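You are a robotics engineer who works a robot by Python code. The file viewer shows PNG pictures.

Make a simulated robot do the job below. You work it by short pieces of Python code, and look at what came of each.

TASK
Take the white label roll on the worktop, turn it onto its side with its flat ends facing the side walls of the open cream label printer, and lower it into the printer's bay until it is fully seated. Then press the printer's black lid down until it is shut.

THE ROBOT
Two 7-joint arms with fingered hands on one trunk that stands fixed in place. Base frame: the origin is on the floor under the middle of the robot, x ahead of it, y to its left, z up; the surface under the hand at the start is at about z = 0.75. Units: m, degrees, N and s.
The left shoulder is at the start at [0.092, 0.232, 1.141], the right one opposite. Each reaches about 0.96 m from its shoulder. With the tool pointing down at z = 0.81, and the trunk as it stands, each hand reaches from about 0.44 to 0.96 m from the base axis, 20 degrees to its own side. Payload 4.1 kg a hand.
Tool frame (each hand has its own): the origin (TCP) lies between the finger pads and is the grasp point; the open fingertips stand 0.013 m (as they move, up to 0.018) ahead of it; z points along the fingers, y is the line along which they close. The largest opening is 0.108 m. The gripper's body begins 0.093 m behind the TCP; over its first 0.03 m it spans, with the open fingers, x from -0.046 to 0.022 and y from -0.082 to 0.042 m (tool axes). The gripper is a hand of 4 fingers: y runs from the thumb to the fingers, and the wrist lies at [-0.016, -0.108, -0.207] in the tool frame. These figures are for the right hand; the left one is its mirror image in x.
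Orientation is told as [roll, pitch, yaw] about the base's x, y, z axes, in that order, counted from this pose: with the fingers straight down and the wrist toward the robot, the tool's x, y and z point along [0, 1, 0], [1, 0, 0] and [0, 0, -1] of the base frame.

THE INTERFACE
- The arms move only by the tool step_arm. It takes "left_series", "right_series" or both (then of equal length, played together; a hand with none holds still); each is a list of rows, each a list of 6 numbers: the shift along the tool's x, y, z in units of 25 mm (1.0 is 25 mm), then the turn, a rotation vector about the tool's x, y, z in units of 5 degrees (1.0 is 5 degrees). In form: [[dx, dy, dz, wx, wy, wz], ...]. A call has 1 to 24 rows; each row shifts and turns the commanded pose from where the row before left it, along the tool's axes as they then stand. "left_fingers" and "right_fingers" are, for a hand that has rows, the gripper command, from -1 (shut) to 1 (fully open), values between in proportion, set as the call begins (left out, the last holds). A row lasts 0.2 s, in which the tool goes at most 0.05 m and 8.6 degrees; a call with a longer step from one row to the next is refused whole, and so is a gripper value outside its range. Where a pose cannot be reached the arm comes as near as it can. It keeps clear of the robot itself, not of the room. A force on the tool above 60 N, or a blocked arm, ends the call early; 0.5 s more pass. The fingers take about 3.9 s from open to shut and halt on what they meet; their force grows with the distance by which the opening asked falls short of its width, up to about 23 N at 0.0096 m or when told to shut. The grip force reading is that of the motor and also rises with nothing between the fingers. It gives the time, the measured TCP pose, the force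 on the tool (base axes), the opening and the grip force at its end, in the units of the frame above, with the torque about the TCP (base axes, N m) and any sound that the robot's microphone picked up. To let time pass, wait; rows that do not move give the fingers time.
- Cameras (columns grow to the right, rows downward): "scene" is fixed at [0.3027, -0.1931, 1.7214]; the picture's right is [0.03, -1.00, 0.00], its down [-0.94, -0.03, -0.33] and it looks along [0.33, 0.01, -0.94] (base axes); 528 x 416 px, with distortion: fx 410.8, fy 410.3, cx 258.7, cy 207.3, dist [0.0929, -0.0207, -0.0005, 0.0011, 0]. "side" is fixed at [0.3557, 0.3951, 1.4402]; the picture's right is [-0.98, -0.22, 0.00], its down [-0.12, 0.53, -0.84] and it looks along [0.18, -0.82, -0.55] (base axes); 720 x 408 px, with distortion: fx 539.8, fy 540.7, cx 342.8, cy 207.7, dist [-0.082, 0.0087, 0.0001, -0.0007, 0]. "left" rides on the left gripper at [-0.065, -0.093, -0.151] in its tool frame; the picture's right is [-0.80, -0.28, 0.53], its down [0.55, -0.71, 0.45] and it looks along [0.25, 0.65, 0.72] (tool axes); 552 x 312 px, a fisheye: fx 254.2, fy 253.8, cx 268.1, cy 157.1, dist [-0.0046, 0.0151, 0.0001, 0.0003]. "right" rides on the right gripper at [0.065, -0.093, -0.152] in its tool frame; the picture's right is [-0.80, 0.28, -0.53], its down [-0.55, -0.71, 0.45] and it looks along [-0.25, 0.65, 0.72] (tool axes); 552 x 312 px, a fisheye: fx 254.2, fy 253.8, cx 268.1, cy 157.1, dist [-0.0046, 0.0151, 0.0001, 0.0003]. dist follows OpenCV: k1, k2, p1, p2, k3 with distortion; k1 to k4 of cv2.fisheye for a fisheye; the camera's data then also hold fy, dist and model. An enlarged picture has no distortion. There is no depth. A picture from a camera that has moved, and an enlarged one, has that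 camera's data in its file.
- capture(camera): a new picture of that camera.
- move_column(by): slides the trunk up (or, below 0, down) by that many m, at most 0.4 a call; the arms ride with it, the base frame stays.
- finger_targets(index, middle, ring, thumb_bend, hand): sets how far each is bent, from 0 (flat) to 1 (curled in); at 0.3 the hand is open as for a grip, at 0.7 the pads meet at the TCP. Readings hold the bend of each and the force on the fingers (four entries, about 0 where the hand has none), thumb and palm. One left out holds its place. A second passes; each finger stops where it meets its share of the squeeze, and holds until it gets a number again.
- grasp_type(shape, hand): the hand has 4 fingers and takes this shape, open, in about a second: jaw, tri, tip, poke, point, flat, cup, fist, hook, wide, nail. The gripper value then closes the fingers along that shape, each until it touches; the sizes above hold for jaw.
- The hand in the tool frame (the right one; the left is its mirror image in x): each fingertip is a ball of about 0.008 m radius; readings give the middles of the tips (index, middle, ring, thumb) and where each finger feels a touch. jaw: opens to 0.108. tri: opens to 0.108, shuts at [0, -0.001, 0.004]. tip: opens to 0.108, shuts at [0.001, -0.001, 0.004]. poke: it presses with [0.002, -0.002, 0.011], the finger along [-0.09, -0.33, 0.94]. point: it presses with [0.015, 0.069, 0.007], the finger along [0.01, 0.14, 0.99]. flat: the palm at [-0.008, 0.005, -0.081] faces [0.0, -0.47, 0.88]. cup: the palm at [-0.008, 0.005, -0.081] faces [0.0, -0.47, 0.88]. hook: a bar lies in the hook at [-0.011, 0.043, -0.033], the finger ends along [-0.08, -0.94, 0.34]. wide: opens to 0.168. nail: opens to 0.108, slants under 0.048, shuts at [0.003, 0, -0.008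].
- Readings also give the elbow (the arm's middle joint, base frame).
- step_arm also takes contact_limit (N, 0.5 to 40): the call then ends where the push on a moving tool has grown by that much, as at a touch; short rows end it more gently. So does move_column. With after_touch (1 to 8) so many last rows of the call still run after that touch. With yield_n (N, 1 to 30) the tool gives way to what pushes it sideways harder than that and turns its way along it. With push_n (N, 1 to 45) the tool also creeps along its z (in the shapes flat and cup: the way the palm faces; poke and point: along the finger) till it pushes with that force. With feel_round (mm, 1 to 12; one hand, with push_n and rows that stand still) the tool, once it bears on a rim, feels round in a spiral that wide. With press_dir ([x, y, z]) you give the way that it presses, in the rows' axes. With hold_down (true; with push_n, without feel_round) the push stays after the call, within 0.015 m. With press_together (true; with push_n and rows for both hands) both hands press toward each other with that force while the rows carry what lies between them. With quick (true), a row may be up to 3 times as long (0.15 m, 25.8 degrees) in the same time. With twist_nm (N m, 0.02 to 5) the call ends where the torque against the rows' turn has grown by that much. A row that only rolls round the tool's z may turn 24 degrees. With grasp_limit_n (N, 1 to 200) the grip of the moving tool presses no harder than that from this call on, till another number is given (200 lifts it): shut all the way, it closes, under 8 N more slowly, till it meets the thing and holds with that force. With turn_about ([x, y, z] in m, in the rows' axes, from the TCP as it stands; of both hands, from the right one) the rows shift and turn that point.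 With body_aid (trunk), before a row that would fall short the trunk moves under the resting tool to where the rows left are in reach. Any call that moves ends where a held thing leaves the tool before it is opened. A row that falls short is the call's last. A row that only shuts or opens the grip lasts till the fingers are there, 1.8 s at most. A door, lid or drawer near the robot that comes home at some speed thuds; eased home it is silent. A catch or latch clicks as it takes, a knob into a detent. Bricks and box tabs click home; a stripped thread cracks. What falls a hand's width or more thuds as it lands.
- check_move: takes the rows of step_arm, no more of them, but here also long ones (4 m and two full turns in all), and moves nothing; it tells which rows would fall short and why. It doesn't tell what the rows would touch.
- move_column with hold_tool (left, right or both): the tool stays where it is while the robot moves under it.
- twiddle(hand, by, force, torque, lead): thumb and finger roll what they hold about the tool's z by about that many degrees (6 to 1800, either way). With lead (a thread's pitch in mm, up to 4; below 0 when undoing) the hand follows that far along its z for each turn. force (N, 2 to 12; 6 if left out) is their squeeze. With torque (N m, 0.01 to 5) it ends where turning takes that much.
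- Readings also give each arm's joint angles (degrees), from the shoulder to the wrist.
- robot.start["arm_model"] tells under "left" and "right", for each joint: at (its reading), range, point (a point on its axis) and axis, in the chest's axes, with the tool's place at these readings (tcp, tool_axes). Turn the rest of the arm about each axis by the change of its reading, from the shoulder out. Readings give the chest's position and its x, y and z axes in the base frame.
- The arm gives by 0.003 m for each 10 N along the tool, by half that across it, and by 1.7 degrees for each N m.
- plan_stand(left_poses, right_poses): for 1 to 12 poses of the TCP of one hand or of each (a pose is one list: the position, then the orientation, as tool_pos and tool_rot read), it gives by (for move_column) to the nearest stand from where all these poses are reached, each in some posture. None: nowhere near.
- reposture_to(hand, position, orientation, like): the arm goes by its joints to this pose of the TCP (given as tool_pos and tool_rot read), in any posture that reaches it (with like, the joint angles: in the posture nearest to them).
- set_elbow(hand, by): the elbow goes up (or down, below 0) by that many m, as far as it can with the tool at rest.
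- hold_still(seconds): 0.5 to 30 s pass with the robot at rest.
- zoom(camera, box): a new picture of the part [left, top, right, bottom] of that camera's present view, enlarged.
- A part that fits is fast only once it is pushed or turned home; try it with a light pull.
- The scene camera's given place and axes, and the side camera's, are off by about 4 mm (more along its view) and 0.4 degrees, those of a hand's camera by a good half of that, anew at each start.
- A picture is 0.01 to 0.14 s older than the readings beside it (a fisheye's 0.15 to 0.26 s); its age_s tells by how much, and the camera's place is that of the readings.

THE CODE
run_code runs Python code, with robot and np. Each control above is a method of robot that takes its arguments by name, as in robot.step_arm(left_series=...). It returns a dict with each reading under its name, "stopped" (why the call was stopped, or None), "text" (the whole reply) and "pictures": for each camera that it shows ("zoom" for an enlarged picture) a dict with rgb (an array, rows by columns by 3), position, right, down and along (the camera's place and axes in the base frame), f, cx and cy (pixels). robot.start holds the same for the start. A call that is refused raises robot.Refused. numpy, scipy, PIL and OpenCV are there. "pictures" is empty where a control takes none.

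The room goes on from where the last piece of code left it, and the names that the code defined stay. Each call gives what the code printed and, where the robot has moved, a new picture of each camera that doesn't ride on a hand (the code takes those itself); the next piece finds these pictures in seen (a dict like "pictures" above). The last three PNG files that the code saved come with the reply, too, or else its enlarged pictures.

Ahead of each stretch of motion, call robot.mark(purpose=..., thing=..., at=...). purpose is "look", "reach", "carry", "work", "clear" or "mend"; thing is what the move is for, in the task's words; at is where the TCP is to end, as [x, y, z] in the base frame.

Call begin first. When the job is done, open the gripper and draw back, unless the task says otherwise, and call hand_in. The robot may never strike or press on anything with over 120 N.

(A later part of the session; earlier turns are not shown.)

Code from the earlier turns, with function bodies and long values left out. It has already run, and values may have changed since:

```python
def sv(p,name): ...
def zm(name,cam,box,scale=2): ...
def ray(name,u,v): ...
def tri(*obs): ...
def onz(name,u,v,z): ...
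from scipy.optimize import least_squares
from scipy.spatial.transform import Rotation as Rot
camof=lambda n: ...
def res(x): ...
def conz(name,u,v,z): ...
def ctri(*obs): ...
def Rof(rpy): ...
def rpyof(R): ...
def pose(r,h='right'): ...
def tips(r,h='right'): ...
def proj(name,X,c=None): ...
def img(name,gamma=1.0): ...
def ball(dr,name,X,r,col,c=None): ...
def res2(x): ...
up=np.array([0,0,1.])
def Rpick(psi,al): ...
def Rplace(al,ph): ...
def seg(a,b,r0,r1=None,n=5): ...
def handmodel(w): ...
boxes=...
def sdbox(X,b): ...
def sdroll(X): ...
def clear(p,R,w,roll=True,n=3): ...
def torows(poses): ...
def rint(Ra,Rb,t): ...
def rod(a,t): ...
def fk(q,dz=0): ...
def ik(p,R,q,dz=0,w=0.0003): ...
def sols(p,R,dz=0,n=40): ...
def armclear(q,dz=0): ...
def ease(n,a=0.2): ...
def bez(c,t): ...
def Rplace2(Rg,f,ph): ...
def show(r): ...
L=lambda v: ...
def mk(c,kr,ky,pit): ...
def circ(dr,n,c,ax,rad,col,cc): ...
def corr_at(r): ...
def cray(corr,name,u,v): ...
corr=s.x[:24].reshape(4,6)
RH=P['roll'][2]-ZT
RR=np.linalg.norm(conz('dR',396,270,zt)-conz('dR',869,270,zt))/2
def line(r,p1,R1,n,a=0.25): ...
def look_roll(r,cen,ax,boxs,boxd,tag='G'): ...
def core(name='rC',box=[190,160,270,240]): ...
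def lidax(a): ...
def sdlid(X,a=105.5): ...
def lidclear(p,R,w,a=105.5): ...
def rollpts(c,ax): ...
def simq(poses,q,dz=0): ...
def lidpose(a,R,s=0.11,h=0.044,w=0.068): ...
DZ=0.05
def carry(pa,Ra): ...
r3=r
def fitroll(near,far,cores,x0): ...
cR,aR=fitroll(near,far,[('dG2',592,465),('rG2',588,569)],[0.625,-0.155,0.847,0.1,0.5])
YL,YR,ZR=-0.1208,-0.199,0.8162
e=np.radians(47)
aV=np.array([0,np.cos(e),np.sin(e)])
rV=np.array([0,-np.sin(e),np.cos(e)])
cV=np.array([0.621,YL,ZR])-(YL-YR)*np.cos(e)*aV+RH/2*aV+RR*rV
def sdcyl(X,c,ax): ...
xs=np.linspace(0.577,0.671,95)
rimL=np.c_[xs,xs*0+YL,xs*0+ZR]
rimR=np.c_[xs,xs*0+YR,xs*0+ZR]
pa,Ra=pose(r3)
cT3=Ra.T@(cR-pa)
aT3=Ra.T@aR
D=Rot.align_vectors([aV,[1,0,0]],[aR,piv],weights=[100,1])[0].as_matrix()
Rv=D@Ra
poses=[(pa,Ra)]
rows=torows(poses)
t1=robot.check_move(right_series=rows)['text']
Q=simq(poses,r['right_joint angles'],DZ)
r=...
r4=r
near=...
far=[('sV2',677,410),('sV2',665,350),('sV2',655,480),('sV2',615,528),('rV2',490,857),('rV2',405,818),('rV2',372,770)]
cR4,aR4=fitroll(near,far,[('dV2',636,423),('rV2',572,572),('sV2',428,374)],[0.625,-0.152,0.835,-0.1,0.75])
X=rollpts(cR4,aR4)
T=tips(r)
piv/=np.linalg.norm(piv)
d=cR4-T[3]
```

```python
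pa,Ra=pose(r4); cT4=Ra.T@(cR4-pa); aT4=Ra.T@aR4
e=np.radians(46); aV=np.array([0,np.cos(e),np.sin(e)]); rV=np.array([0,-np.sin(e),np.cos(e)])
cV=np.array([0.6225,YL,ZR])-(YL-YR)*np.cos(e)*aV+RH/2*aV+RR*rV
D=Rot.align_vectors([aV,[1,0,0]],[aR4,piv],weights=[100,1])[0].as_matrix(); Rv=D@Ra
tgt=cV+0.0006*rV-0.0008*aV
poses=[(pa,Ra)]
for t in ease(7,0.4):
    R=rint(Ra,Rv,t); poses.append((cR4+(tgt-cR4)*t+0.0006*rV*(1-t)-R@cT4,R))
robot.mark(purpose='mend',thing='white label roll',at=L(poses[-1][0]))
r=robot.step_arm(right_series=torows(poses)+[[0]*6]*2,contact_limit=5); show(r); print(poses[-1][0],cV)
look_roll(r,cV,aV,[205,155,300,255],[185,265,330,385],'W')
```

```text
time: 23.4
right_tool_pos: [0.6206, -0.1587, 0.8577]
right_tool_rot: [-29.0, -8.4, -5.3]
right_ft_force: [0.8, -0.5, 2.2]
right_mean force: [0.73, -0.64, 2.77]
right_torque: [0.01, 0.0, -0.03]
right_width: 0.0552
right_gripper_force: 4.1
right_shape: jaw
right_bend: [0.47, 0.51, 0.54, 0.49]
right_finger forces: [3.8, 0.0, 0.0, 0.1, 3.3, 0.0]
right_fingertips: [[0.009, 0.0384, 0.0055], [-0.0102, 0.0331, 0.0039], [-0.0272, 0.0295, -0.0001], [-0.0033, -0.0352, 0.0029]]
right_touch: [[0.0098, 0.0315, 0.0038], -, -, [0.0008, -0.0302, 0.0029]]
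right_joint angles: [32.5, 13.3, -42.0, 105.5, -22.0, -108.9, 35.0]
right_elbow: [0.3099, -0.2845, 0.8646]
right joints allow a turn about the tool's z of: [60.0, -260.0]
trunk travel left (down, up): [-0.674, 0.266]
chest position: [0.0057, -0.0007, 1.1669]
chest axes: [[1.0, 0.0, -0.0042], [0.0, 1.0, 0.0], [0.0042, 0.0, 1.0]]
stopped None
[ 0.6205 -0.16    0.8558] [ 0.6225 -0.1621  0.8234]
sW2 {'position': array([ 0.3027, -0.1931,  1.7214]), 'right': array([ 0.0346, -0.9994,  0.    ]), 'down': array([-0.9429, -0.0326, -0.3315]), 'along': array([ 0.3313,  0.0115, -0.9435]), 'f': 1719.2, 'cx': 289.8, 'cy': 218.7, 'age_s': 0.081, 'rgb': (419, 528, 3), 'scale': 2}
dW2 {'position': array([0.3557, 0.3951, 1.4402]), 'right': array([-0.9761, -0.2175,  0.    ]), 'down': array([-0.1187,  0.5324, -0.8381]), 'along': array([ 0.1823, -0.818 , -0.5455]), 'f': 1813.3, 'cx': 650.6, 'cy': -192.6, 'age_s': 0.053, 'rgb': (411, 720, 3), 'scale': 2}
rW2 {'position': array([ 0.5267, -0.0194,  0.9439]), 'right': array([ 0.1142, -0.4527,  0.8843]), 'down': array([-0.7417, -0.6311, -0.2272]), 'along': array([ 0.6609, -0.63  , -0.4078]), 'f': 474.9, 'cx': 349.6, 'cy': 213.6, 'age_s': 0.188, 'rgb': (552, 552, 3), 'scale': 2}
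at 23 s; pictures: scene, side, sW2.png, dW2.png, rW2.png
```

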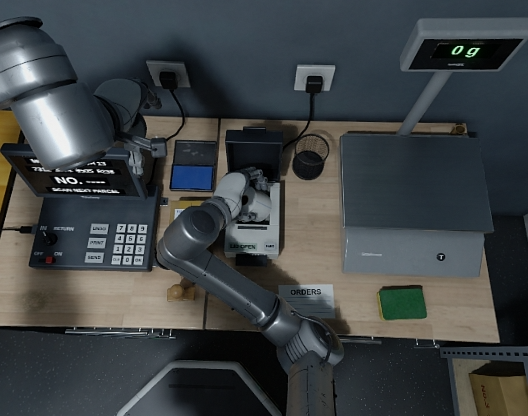

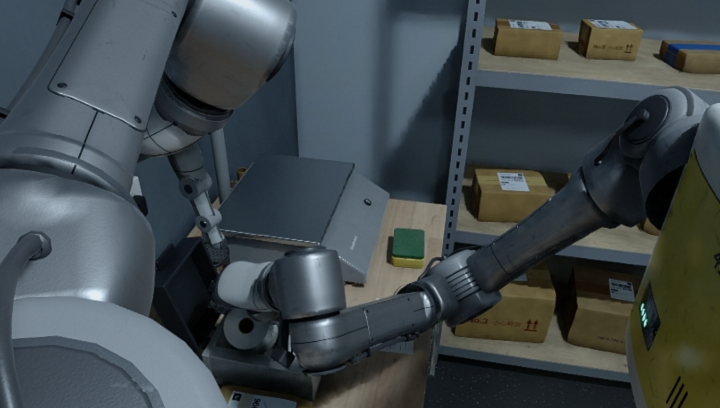

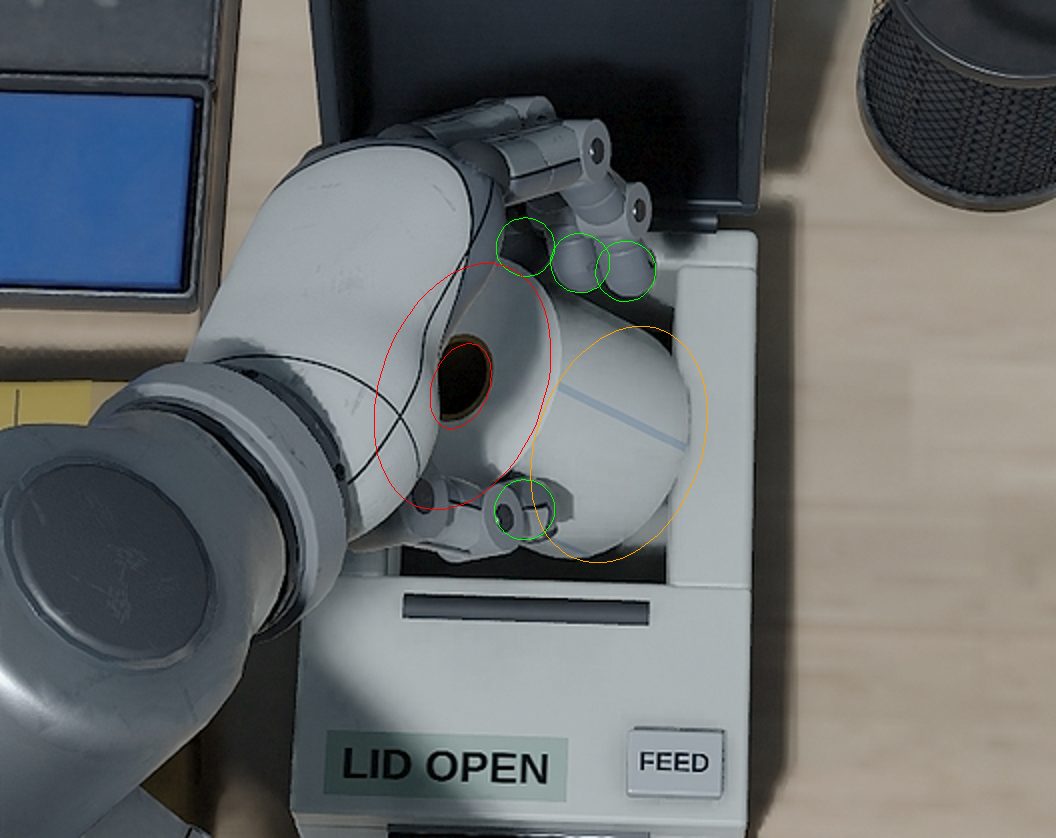

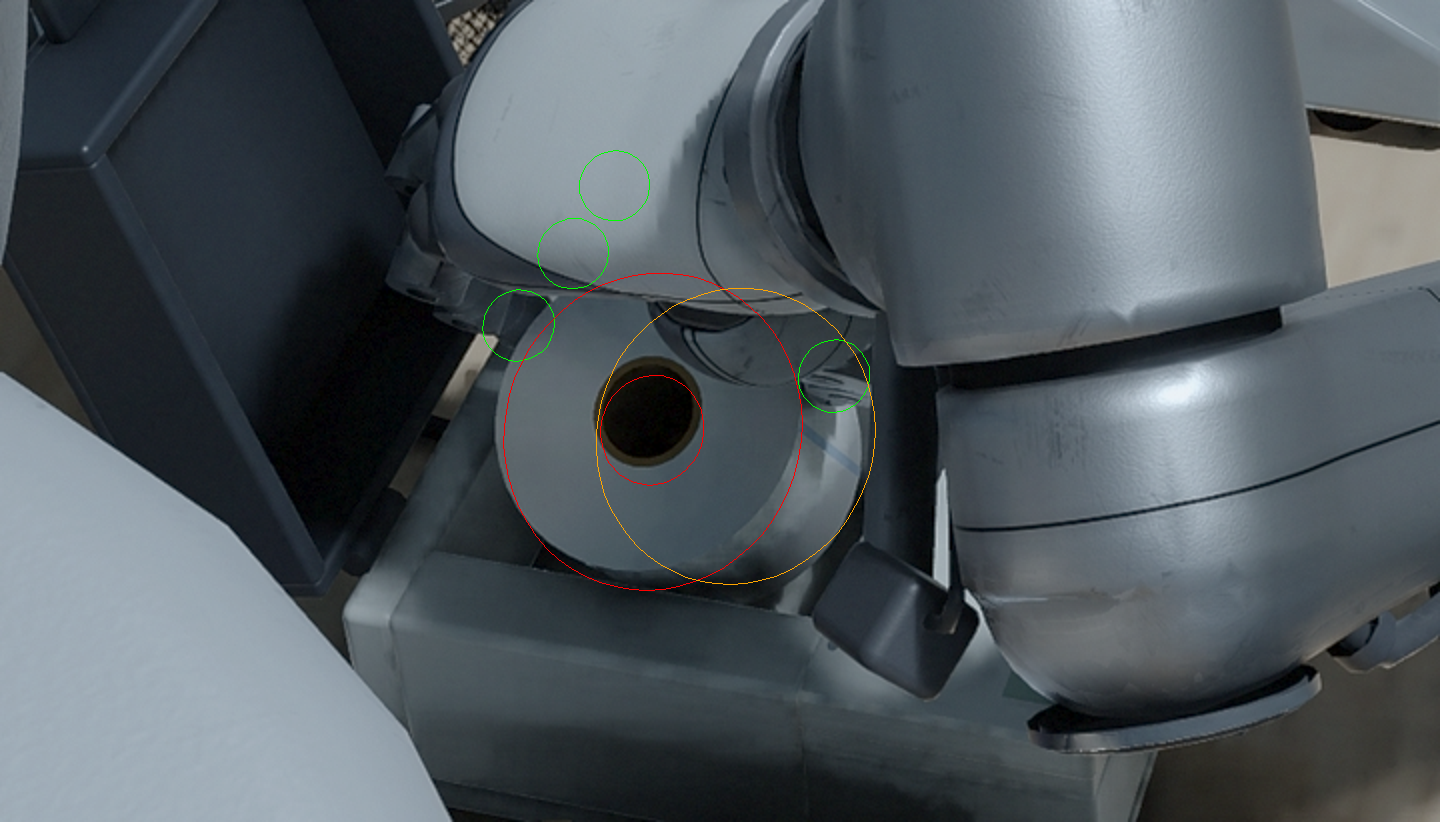

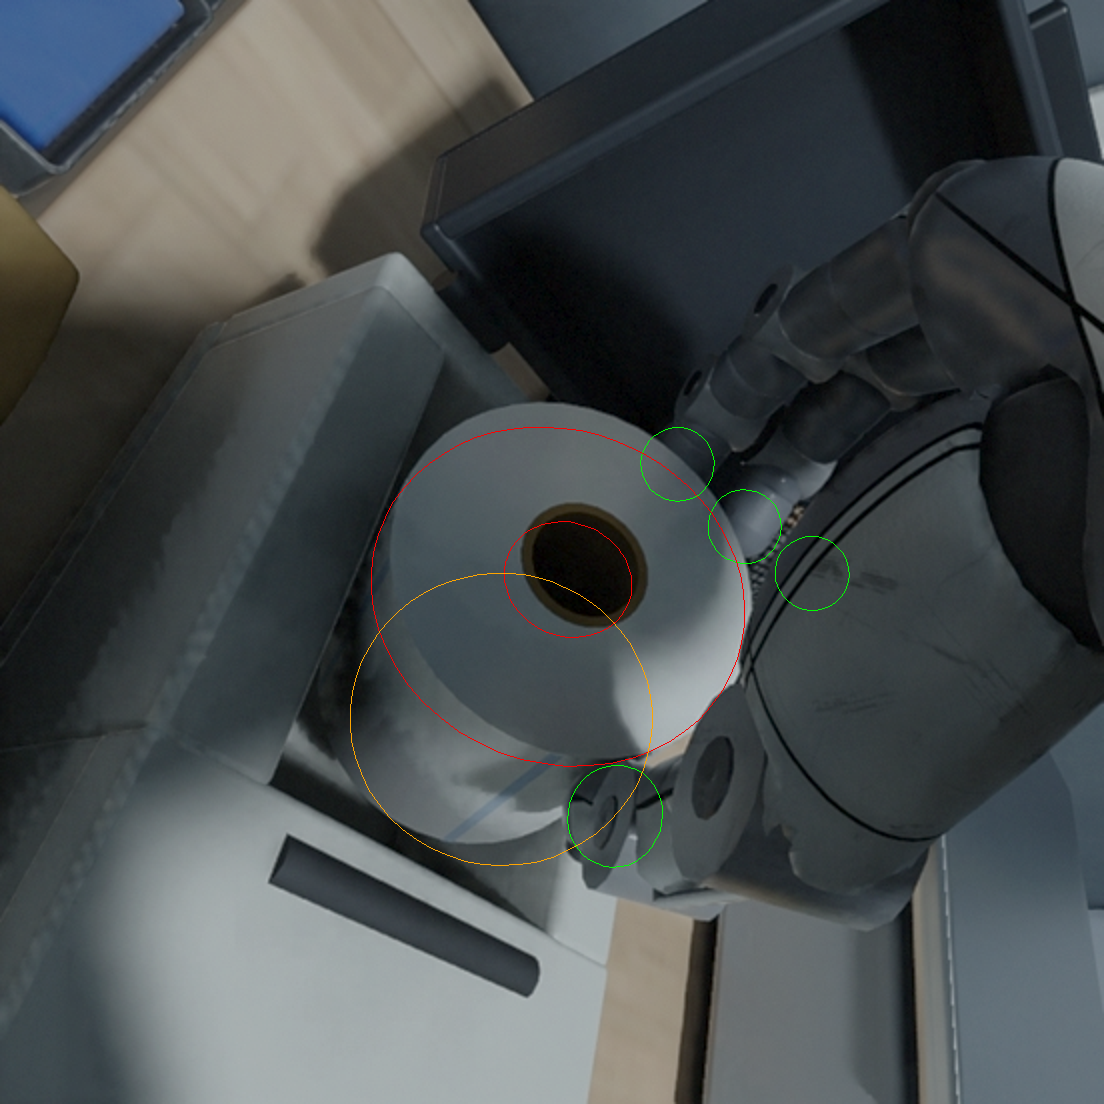

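```python
r5=r
near=[('sW2',561,345),('sW2',545,285),('sW2',505,258),('sW2',557,386),('sW2',535,445),('dW2',496,420),('dW2',530,522),('dW2',635,570),('dW2',750,525),('dW2',800,430),('dW2',520,335),('rW2',545,403),('rW2',390,540),('rW2',425,450),('rW2',440,680),('rW2',548,753),('rW2',753,600),('rW2',660,445)]
far=[('sW2',691,420),('sW2',675,358),('sW2',665,500),('sW2',590,558),('rW2',452,841),('rW2',395,820),('rW2',530,835),('dW2',860,470),('dW2',830,545)]
cR5,aR5=fitroll(near,far,[('dW2',647,411),('rW2',584,565),('sW2',463,378)],[0.623,-0.16,0.825,-0.02,0.9])
print(cR5,aR5); X=rollpts(cR5,aR5); print(X.min(0),X.max(0),X[X[:,2].argmin()])
for nm,rim in (('L',rimL),('R',rimR)):
    sdv=sdcyl(rim,cR5,aR5); k=sdv.argmin(); d=rim[k]-cR5; print(nm,sdv[k],rim[k],'axial',d@aR5,'rho',d@np.cross([1,0,0],aR5))
for t in tips(r):
    d=t-cR5; print('axial',d@aR5,'radial',np.linalg.norm(d-(d@aR5)*aR5),d-(d@aR5)*aR5)
```

```text
res [ 0.5  0.5  0.1  0.5  0.6  0.2  1.1  1.2  0.2  0.7  1.1  1.3  1.1  1.9  0.2  0.1  0.2  0.3  0.1  0.1  0.   0.9  0.3  0.1  0.3  0.5  0.1 -1.1 -0.3 -0.2  1.
  0.2  0.7 -1.1  0.1 -0.4] [-1.9332 55.1581]
[ 0.6239 -0.1579  0.8248] [-0.0193  0.571   0.8207]
[ 0.5886 -0.204   0.7797] [ 0.6592 -0.1118  0.8699] [ 0.6239 -0.147   0.7797]
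L 0.000647784470891706 [ 0.624  -0.1208  0.8162] axial 0.014154843911455078 rho -0.0353649654030576
R -0.0006347405548954611 [ 0.607  -0.199   0.8162] axial -0.030168797816820823 rho 0.028816272385719648
axial 0.023916975225756386 radial 0.04021134956532258 [ 0.0368 -0.0129  0.0098]
axial 0.023387204874954392 radial 0.04467554414774153 [ 0.0285 -0.0279  0.0201]
axial 0.025539460971677783 radial 0.05547779855995718 [ 0.0221 -0.0415  0.0294]
axial 0.021721969294441704 radial 0.04140690505285528 [-0.0378 -0.0143  0.009 ]
at 23 s; pictures: none, as the robot has not moved
```

```python
def rollframe(a):
    a=a/np.linalg.norm(a); x=np.array([1.,0,0]); x=x-(x@a)*a; x/=np.linalg.norm(x); return x,a,np.cross(x,a)
def gripose(c,a,al,ph,a0,rho0):
    x,a,rho=rollframe(a); al=np.radians(al); xt=np.cos(al)*a-np.sin(al)*rho
    D=Rot.from_rotvec(-np.radians(ph)*a).as_matrix()
    return c+D@(a0*a+rho0*rho),D@np.array([xt,x,np.cross(xt,x)]).T
boxes.pop('printer',None)
boxes.update({'pfront':((0.51,-0.222,0.753),(0.5767,-0.099,ZR)),'pback':((0.671,-0.222,0.753),(0.6825,-0.099,ZR)),'pleft':((0.51,YL,0.753),(0.682,-0.099,ZR)),'pright':((0.51,-0.222,0.753),(0.682,YR,ZR)),'platen':((0.564,-0.194,0.8),(0.572,-0.126,ZR+0.003)),'hingeR':((0.6795,-0.21,0.81),(0.6875,-0.19,0.8245)),'hingeL':((0.6795,-0.131,0.81),(0.6875,-0.11,0.8245)),'stamp':((0.40,-0.035,0.753),(0.45,0.04,0.83))})
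pq,Rq=gripose(cR5,aR5,32,6,0.0045,0.0105); print(pq,rpyof(Rq),clear(pq,Rq,0.084,False,4),lidclear(pq,Rq,0.084)[:2])
pf,Rf=gripose(np.array([0.63,-0.16,0.808]),np.array([0,1.,0]),32,15,0.0045,0.0105)
pa,Ra=pose(r5); pq1=pq+0.005*up
poses=[(pa,Ra)]*5+[(pa+(pq1-pa)*t,rint(Ra,Rq,t)) for t in ease(11,0.3)]
for p,R in poses[4:]:
    print(p,clear(p,R,0.084,False,1),lidclear(p,R,0.084)[0],min((round(float((sdcyl(p+S[:,:3]@R.T,cR5,aR5)-S[:,3]).min())*1000,1),k) for k,S in handmodel(0.084).items()))
Q=simq(poses+[(pq,Rq),(pf+0.02*up,Rf),(pf,Rf)],r['right_joint angles'],DZ); print(Q[-3:],min(armclear(q,DZ) for q in Q),clear(pf,Rf,0.062,False,8))
rows=torows(poses); A=np.array(rows); print(np.linalg.norm(A[:,3:],axis=1).max()*5)
print(robot.check_move(right_series=torows(poses+[(pq,Rq),(pf+0.02*up,Rf),(pf,Rf)]))['text'])
```

```text
[ 0.6227 -0.1639  0.8344] [23.394  -4.3259 -4.3054] [(-3.8, 'thumb', 'platen'), (-1.1, 'thumb', 'pfront'), (-0.4, 'ring', 'pback'), (-0.2, 'ring', 'hingeR')] [(5.1, 'middle'), (5.3, 'ring')]
[ 0.6206 -0.1587  0.8577] [(21.2, 'thumb', 'platen')] (23.5, 'index') (6.8, 'index')
[ 0.6206 -0.1588  0.8573] [(20.8, 'thumb', 'platen')] (23.2, 'index') (6.7, 'index')
[ 0.6208 -0.1591  0.8563] [(19.5, 'thumb', 'platen')] (22.2, 'index') (6.6, 'index')
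[ 0.621  -0.1596  0.8545] [(17.4, 'thumb', 'platen')] (20.6, 'index') (6.4, 'index')
[ 0.6212 -0.1603  0.8521] [(14.7, 'thumb', 'platen')] (18.6, 'index') (6.5, 'index')
[ 0.6215 -0.161   0.8497] [(12.0, 'thumb', 'platen')] (16.8, 'index') (6.5, 'index')
[ 0.6218 -0.1617  0.8474] [(9.3, 'thumb', 'platen')] (15.2, 'index') (6.6, 'index')
[ 0.6221 -0.1623  0.845 ] [(6.8, 'thumb', 'platen')] (12.7, 'middle') (6.7, 'index')
[ 0.6223 -0.163   0.8426] [(4.3, 'thumb', 'platen')] (9.8, 'middle') (6.8, 'index')
[ 0.6225 -0.1635  0.8409] [(2.5, 'thumb', 'platen')] (7.9, 'middle') (6.9, 'index')
[ 0.6227 -0.1638  0.8398] [(1.4, 'ring', 'hingeR')] (6.9, 'ring') (7.0, 'index')
[ 0.6227 -0.1639  0.8394] [(0.9, 'ring', 'hingeR')] (6.6, 'ring') (7.0, 'index')
[[ 17.3745  11.5335 -11.3811 117.3452  16.3894 -83.3757  36.2814]
 [ 27.8707  13.1899 -43.7489 103.1241 -30.1742 -97.927   34.5937]
 [ 26.6034  13.3693 -44.5968 101.1912 -30.8358 -95.6718  36.6162]] (31.1, 'stamp') [(-5.2, 'index', 'pback'), (0.9, 'thumb', 'pfront'), (3.2, 'middle', 'pback'), (5.0, 'thumb', 'platen'), (11.7, 'index', 'hingeL'), (15.7, 'ring', 'hingeR'), (15.9, 'ring', 'pback'), (17.5, 'middle', 'hingeR')]
6.81476425225633
every row is in reach
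right fingertips at the last pose, as now bent (base frame): [[0.666, -0.152, 0.818], [0.659, -0.168, 0.827], [0.652, -0.18, 0.838], [0.594, -0.161, 0.807]]
at 23 s; pictures: scene, side
```

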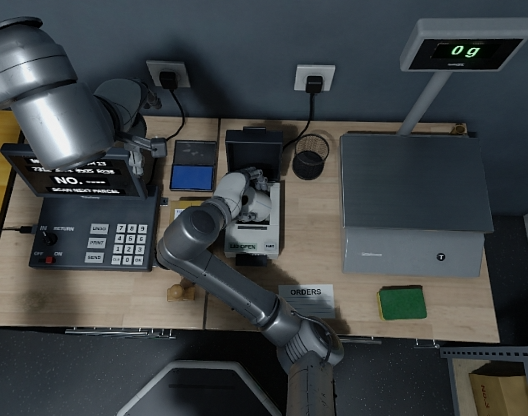

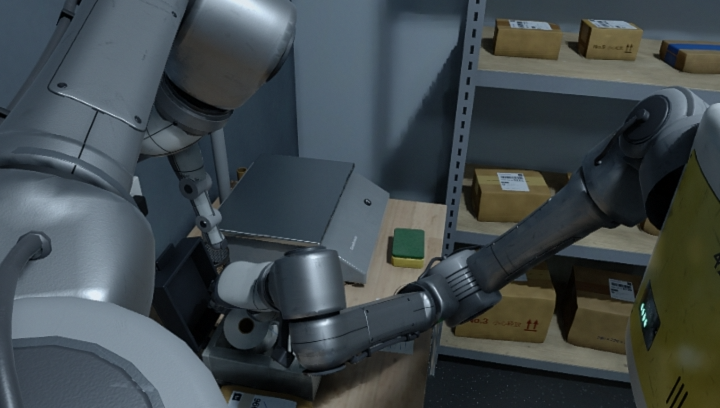

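```python
def handmodel(w):
    h=w/2+0.008; k=(0.062-h); S={}
    S['index']=seg((0.012,0.033,-0.083),(0.01,0.054-0.12*k,-0.034),0.011,0.0105)+seg((0.01,0.054-0.12*k,-0.034),(0.009,h,0.004),0.0105,0.008)
    S['middle']=seg((-0.01,0.036,-0.085),(-0.01,0.067-0.35*k,-0.042),0.011)+seg((-0.01,0.067-0.35*k,-0.042),(-0.01,h,0.004),0.011,0.008)
    S['ring']=seg((-0.033,0.033,-0.087),(-0.031,0.062-0.3*k,-0.044),0.012,0.011)+seg((-0.031,0.062-0.3*k,-0.044),(-0.028,h+0.001,0),0.011,0.008)
    S['thumb']=seg((0,-0.032,-0.103),(-0.004,-0.048,-0.053),0.017,0.014)+seg((-0.004,-0.048,-0.053),(-0.005,-h,0.003),0.014,0.008)
    S['palm']=sum([seg((x,0.025,-0.092),(x,-0.05,-0.135),0.018) for x in(-0.033,-0.013,0.007)],[])
    S['wrist']=seg((-0.016,-0.066,-0.153),(-0.016,-0.108,-0.207),0.042,0.06)
    S['cam']=[np.array([0.068,-0.1,-0.16,0.025])]
    return {k:np.array(v) for k,v in S.items()}
pq,Rq=gripose(cR5,aR5,32,4,0.0055,0.0105); print(pq,rpyof(Rq),clear(pq,Rq,0.084,False,4),lidclear(pq,Rq,0.084)[:2])
pq1=pq+0.006*up
poses=[(pa,Ra)]*4+[(pa+(pq1-pa)*t,rint(Ra,Rq,t)) for t in ease(11,0.3)]
robot.mark(purpose='mend',thing='white label roll',at=L(pq))
r=robot.step_arm(right_series=torows(poses),right_fingers=0.57,contact_limit=6); show(r); print(pq1)
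look_roll(r,cR5,aR5,[205,155,300,255],[185,265,330,385],'X')
```

```text
[ 0.6231 -0.1634  0.8353] [23.2859 -3.1884 -2.6568] [(-1.3, 'ring', 'hingeR'), (0.7, 'thumb', 'platen'), (2.8, 'ring', 'pback'), (3.6, 'thumb', 'pfront')] [(4.5, 'ring'), (5.8, 'middle')]
time: 28.1
right_tool_pos: [0.6219, -0.1654, 0.8398]
right_tool_rot: [23.2, -3.1, -2.8]
right_ft_force: [-0.2, 0.1, -0.3]
right_torque: [0.0, -0.02, 0.0]
right_width: 0.0843
right_gripper_force: 0.1
right_shape: jaw
right_bend: [0.39, 0.39, 0.39, 0.39]
right_finger forces: [0.0, 0.0, 0.1, 0.0, 0.1, 0.0]
right_fingertips: [[0.0088, 0.0501, 0.0046], [-0.0099, 0.0493, 0.0041], [-0.0266, 0.0504, 0.0008], [-0.0063, -0.0497, 0.0034]]
right_joint angles: [18.3, 12.7, -11.1, 118.4, 18.9, -85.7, 36.3]
right_elbow: [0.2283, -0.3079, 0.8208]
right joints allow a turn about the tool's z of: [60.0, -230.0]
trunk travel left (down, up): [-0.674, 0.266]
chest position: [0.0056, -0.001, 1.1667]
chest axes: [[1.0, 0.0, -0.0041], [0.0, 1.0, 0.0002], [0.0041, -0.0002, 1.0]]
stopped None
[ 0.6231 -0.1634  0.8413]
sX2 {'position': array([ 0.3027, -0.1931,  1.7214]), 'right': array([ 0.0346, -0.9994,  0.    ]), 'down': array([-0.9429, -0.0326, -0.3315]), 'along': array([ 0.3313,  0.0115, -0.9435]), 'f': 1719.2, 'cx': 289.8, 'cy': 218.7, 'age_s': 0.056, 'rgb': (419, 528, 3), 'scale': 2}
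dX2 {'position': array([0.3557, 0.3951, 1.4402]), 'right': array([-0.9761, -0.2175,  0.    ]), 'down': array([-0.1187,  0.5324, -0.8381]), 'along': array([ 0.1823, -0.818 , -0.5455]), 'f': 1813.3, 'cx': 650.6, 'cy': -192.6, 'age_s': 0.095, 'rgb': (411, 720, 3), 'scale': 2}
rX2 {'position': array([ 0.5217, -0.1597,  0.9988]), 'right': array([ 0.2277, -0.9555,  0.1873]), 'down': array([-0.6853, -0.2939, -0.6663]), 'along': array([ 0.6917,  0.0234, -0.7217]), 'f': 474.9, 'cx': 349.6, 'cy': 213.6, 'age_s': 0.163, 'rgb': (552, 552, 3), 'scale': 2}
at 28 s; pictures: scene, side, sX2.png, dX2.png, rX2.png
```

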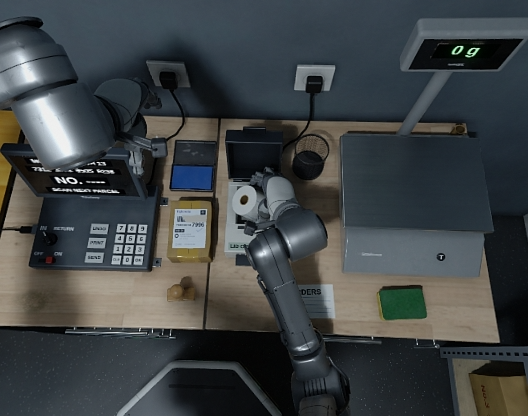

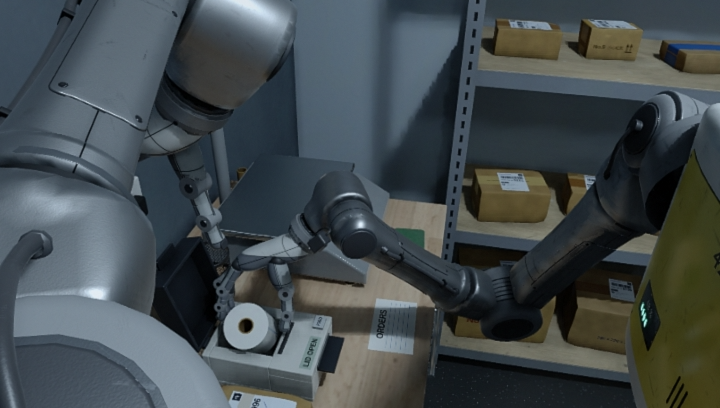

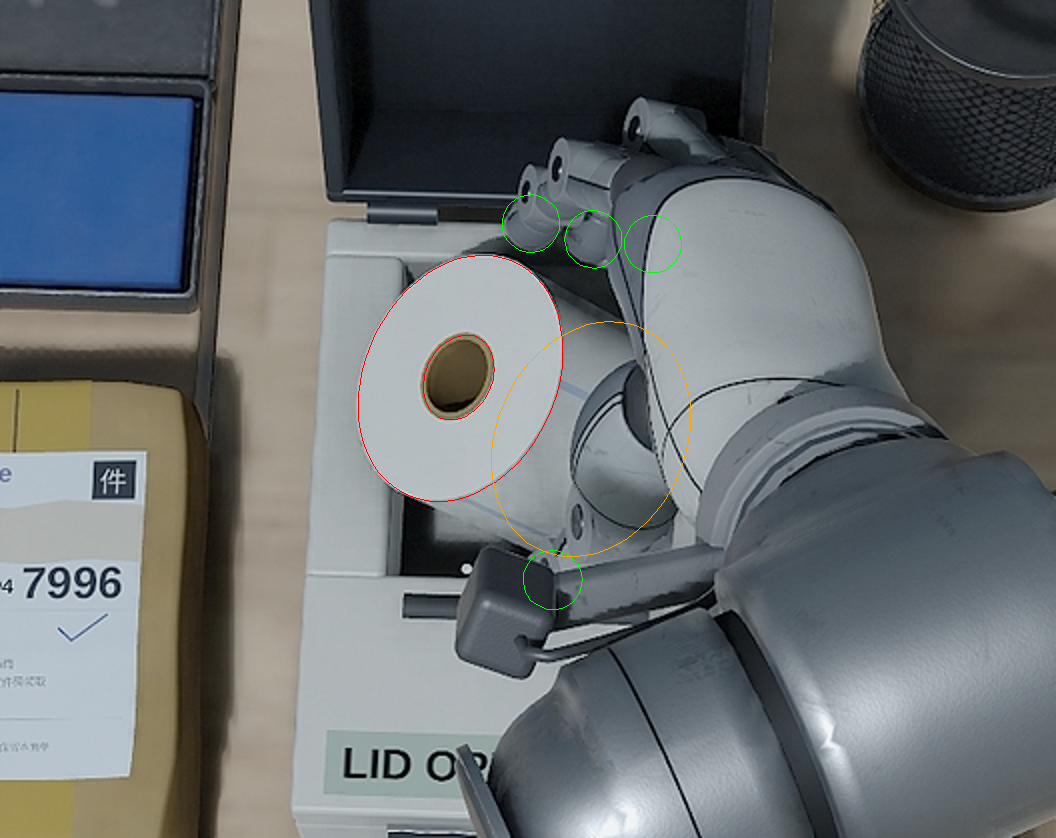

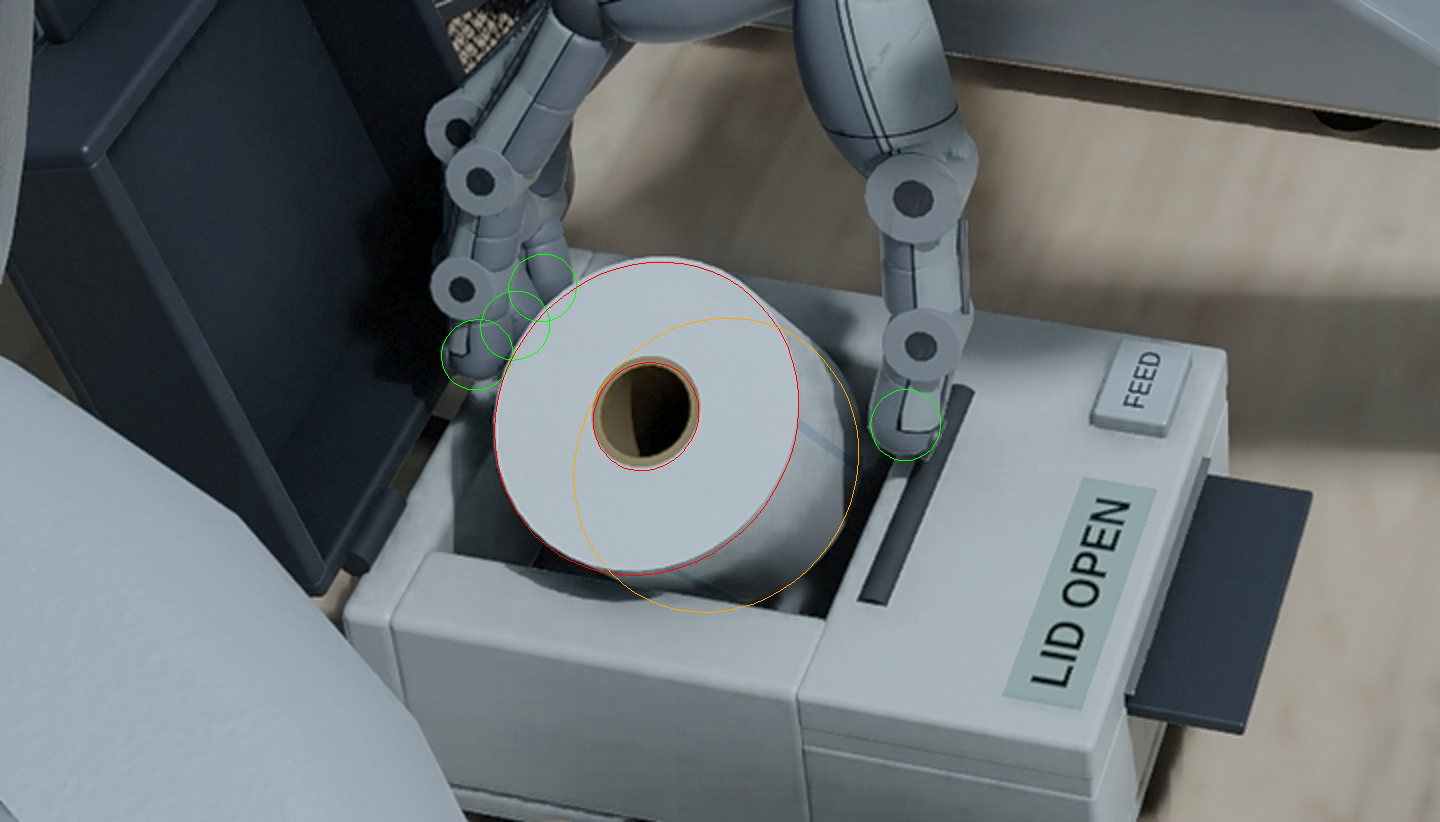

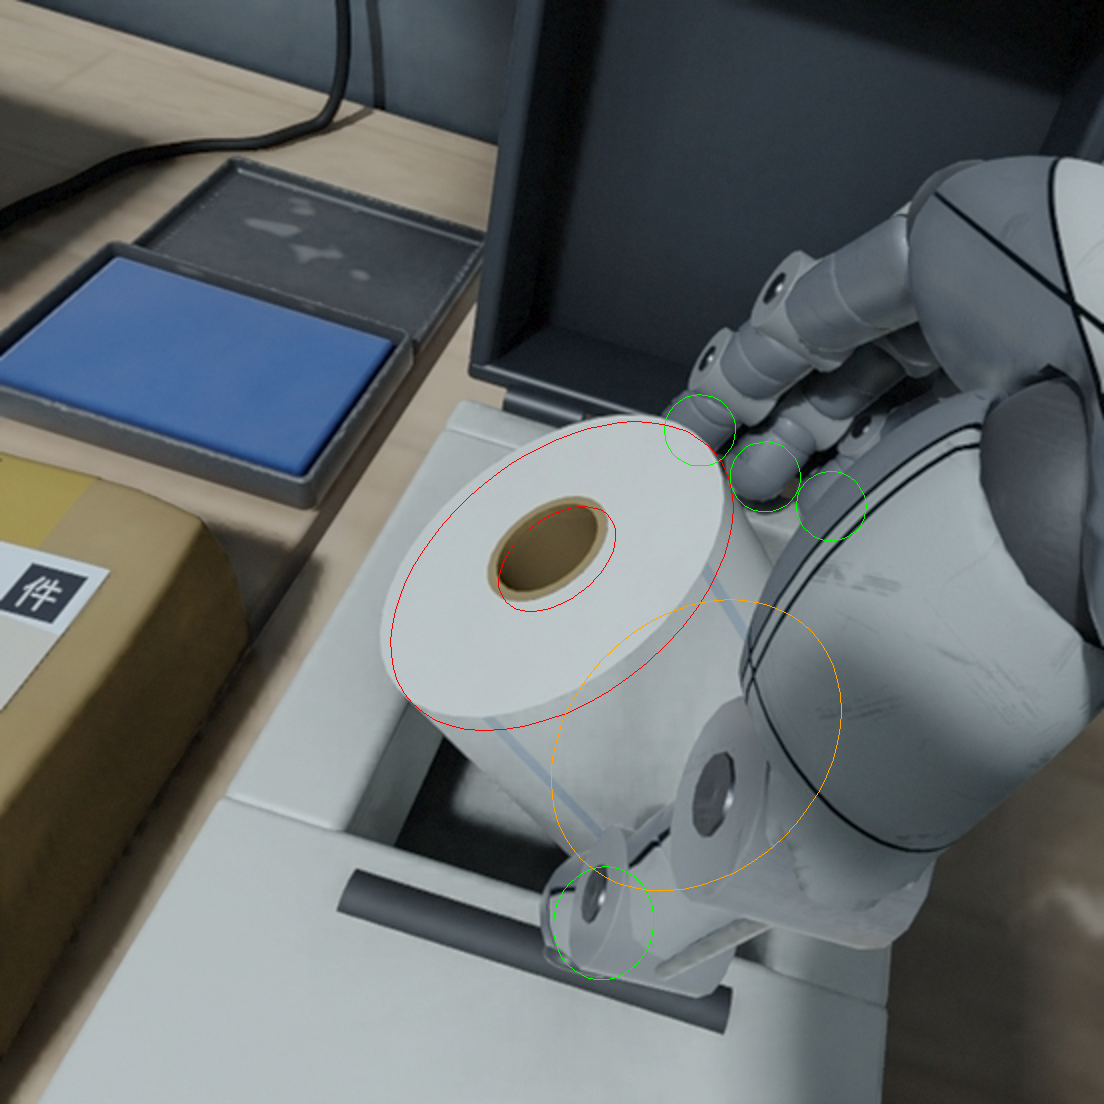

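```python
cR6=np.array([0.6245,-0.1572,0.825])
pq,Rq=gripose(cR6,aR5,32,4,0.005,0.0092); print(pq,clear(pq,Rq,0.077,False,3))
robot.mark(purpose='mend',thing='white label roll',at=L(pq))
r=robot.step_arm(right_series=line(r,pq,Rq,3,0.4),right_fingers=0.44,contact_limit=5,grasp_limit_n=200); show(r)
if not r['stopped']:
    r=robot.step_arm(right_series=[[0]*6],right_fingers=-0.05); show(r)
look_roll(r,cR6,aR5,[205,155,300,255],[185,265,330,385],'Y')
for t in tips(r):
    d=t-cR6; x,a,rho=rollframe(aR5); print(np.array([d@x,d@a,d@rho])*1000)
```

```text
[ 0.6238 -0.1619  0.8343] [(1.1, 'ring', 'hingeR'), (1.6, 'thumb', 'platen'), (1.7, 'ring', 'pback')]
time: 29.0
right_tool_pos: [0.6256, -0.161, 0.834]
right_tool_rot: [23.1, -3.0, -2.8]
right_ft_force: [0.5, -0.3, -0.2]
right_torque: [0.04, 0.0, 0.01]
right_width: 0.0781
right_gripper_force: 0.1
right_shape: jaw
right_bend: [0.41, 0.41, 0.41, 0.42]
right_finger forces: [0.1, 0.0, 0.0, 0.0, 0.1, 0.0]
right_fingertips: [[0.0081, 0.0458, 0.0047], [-0.0096, 0.0473, 0.0041], [-0.0271, 0.0469, -0.0001], [-0.0047, -0.0473, 0.0029]]
right_joint angles: [18.1, 12.3, -11.6, 117.5, 18.3, -84.8, 36.2]
right_elbow: [0.2263, -0.3069, 0.8214]
right joints allow a turn about the tool's z of: [60.0, -230.0]
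trunk travel left (down, up): [-0.674, 0.266]
chest position: [0.0056, -0.001, 1.1667]
chest axes: [[1.0, 0.0, -0.0041], [0.0, 1.0, 0.0003], [0.0041, -0.0003, 1.0]]
stopped None
time: 30.3
right_tool_pos: [0.6257, -0.1627, 0.8346]
right_tool_rot: [23.2, -3.0, -2.7]
right_ft_force: [0.7, -2.3, 1.6]
right_mean force: [0.0, -0.72, 0.2]
right_torque: [-0.01, 0.04, -0.05]
right_width: 0.0597
right_gripper_force: 22.2
right_shape: jaw
right_bend: [0.46, 0.47, 0.5, 0.5]
right_finger forces: [12.9, 7.9, 0.3, 0.0, 19.9, 0.0]
right_fingertips: [[0.0095, 0.0403, 0.0051], [-0.01, 0.0397, 0.0035], [-0.0272, 0.0348, 0.0003], [-0.0039, -0.0381, 0.0034]]
right_touch: [[0.0087, 0.0345, 0.0041], [-0.0092, 0.034, 0.0051], -, [-0.0025, -0.0324, 0.0039]]
right_joint angles: [18.2, 12.3, -11.6, 117.5, 18.3, -84.9, 36.3]
right_elbow: [0.2263, -0.3069, 0.8214]
right joints allow a turn about the tool's z of: [60.0, -230.0]
trunk travel left (down, up): [-0.674, 0.266]
chest position: [0.0061, -0.0022, 1.1673]
chest axes: [[1.0, -0.0001, -0.0041], [0.0001, 1.0, 0.0005], [0.0041, -0.0005, 1.0]]
stopped None
sY2 {'position': array([ 0.3027, -0.1931,  1.7214]), 'right': array([ 0.0346, -0.9994,  0.    ]), 'down': array([-0.9429, -0.0326, -0.3315]), 'along': array([ 0.3313,  0.0115, -0.9435]), 'f': 1719.2, 'cx': 289.8, 'cy': 218.7, 'age_s': 0.051, 'rgb': (419, 528, 3), 'scale': 2}
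dY2 {'position': array([0.3557, 0.3951, 1.4402]), 'right': array([-0.9761, -0.2175,  0.    ]), 'down': array([-0.1187,  0.5324, -0.8381]), 'along': array([ 0.1823, -0.818 , -0.5455]), 'f': 1813.3, 'cx': 650.6, 'cy': -192.6, 'age_s': 0.09, 'rgb': (411, 720, 3), 'scale': 2}
rY2 {'position': array([ 0.5237, -0.1561,  0.9936]), 'right': array([ 0.2272, -0.9554,  0.1891]), 'down': array([-0.686 , -0.2948, -0.6651]), 'along': array([ 0.6911,  0.0214, -0.7225]), 'f': 474.9, 'cx': 349.6, 'cy': 213.6, 'age_s': 0.192, 'rgb': (552, 552, 3), 'scale': 2}
[42.1547  9.9287  3.4138]
[40.7046 -5.7404 15.0562]
[ 34.9643 -18.5975  26.5381]
[-36.6797  -0.2756   6.5793]
at 30 s; pictures: scene, side, sY2.png, dY2.png, rY2.png
```

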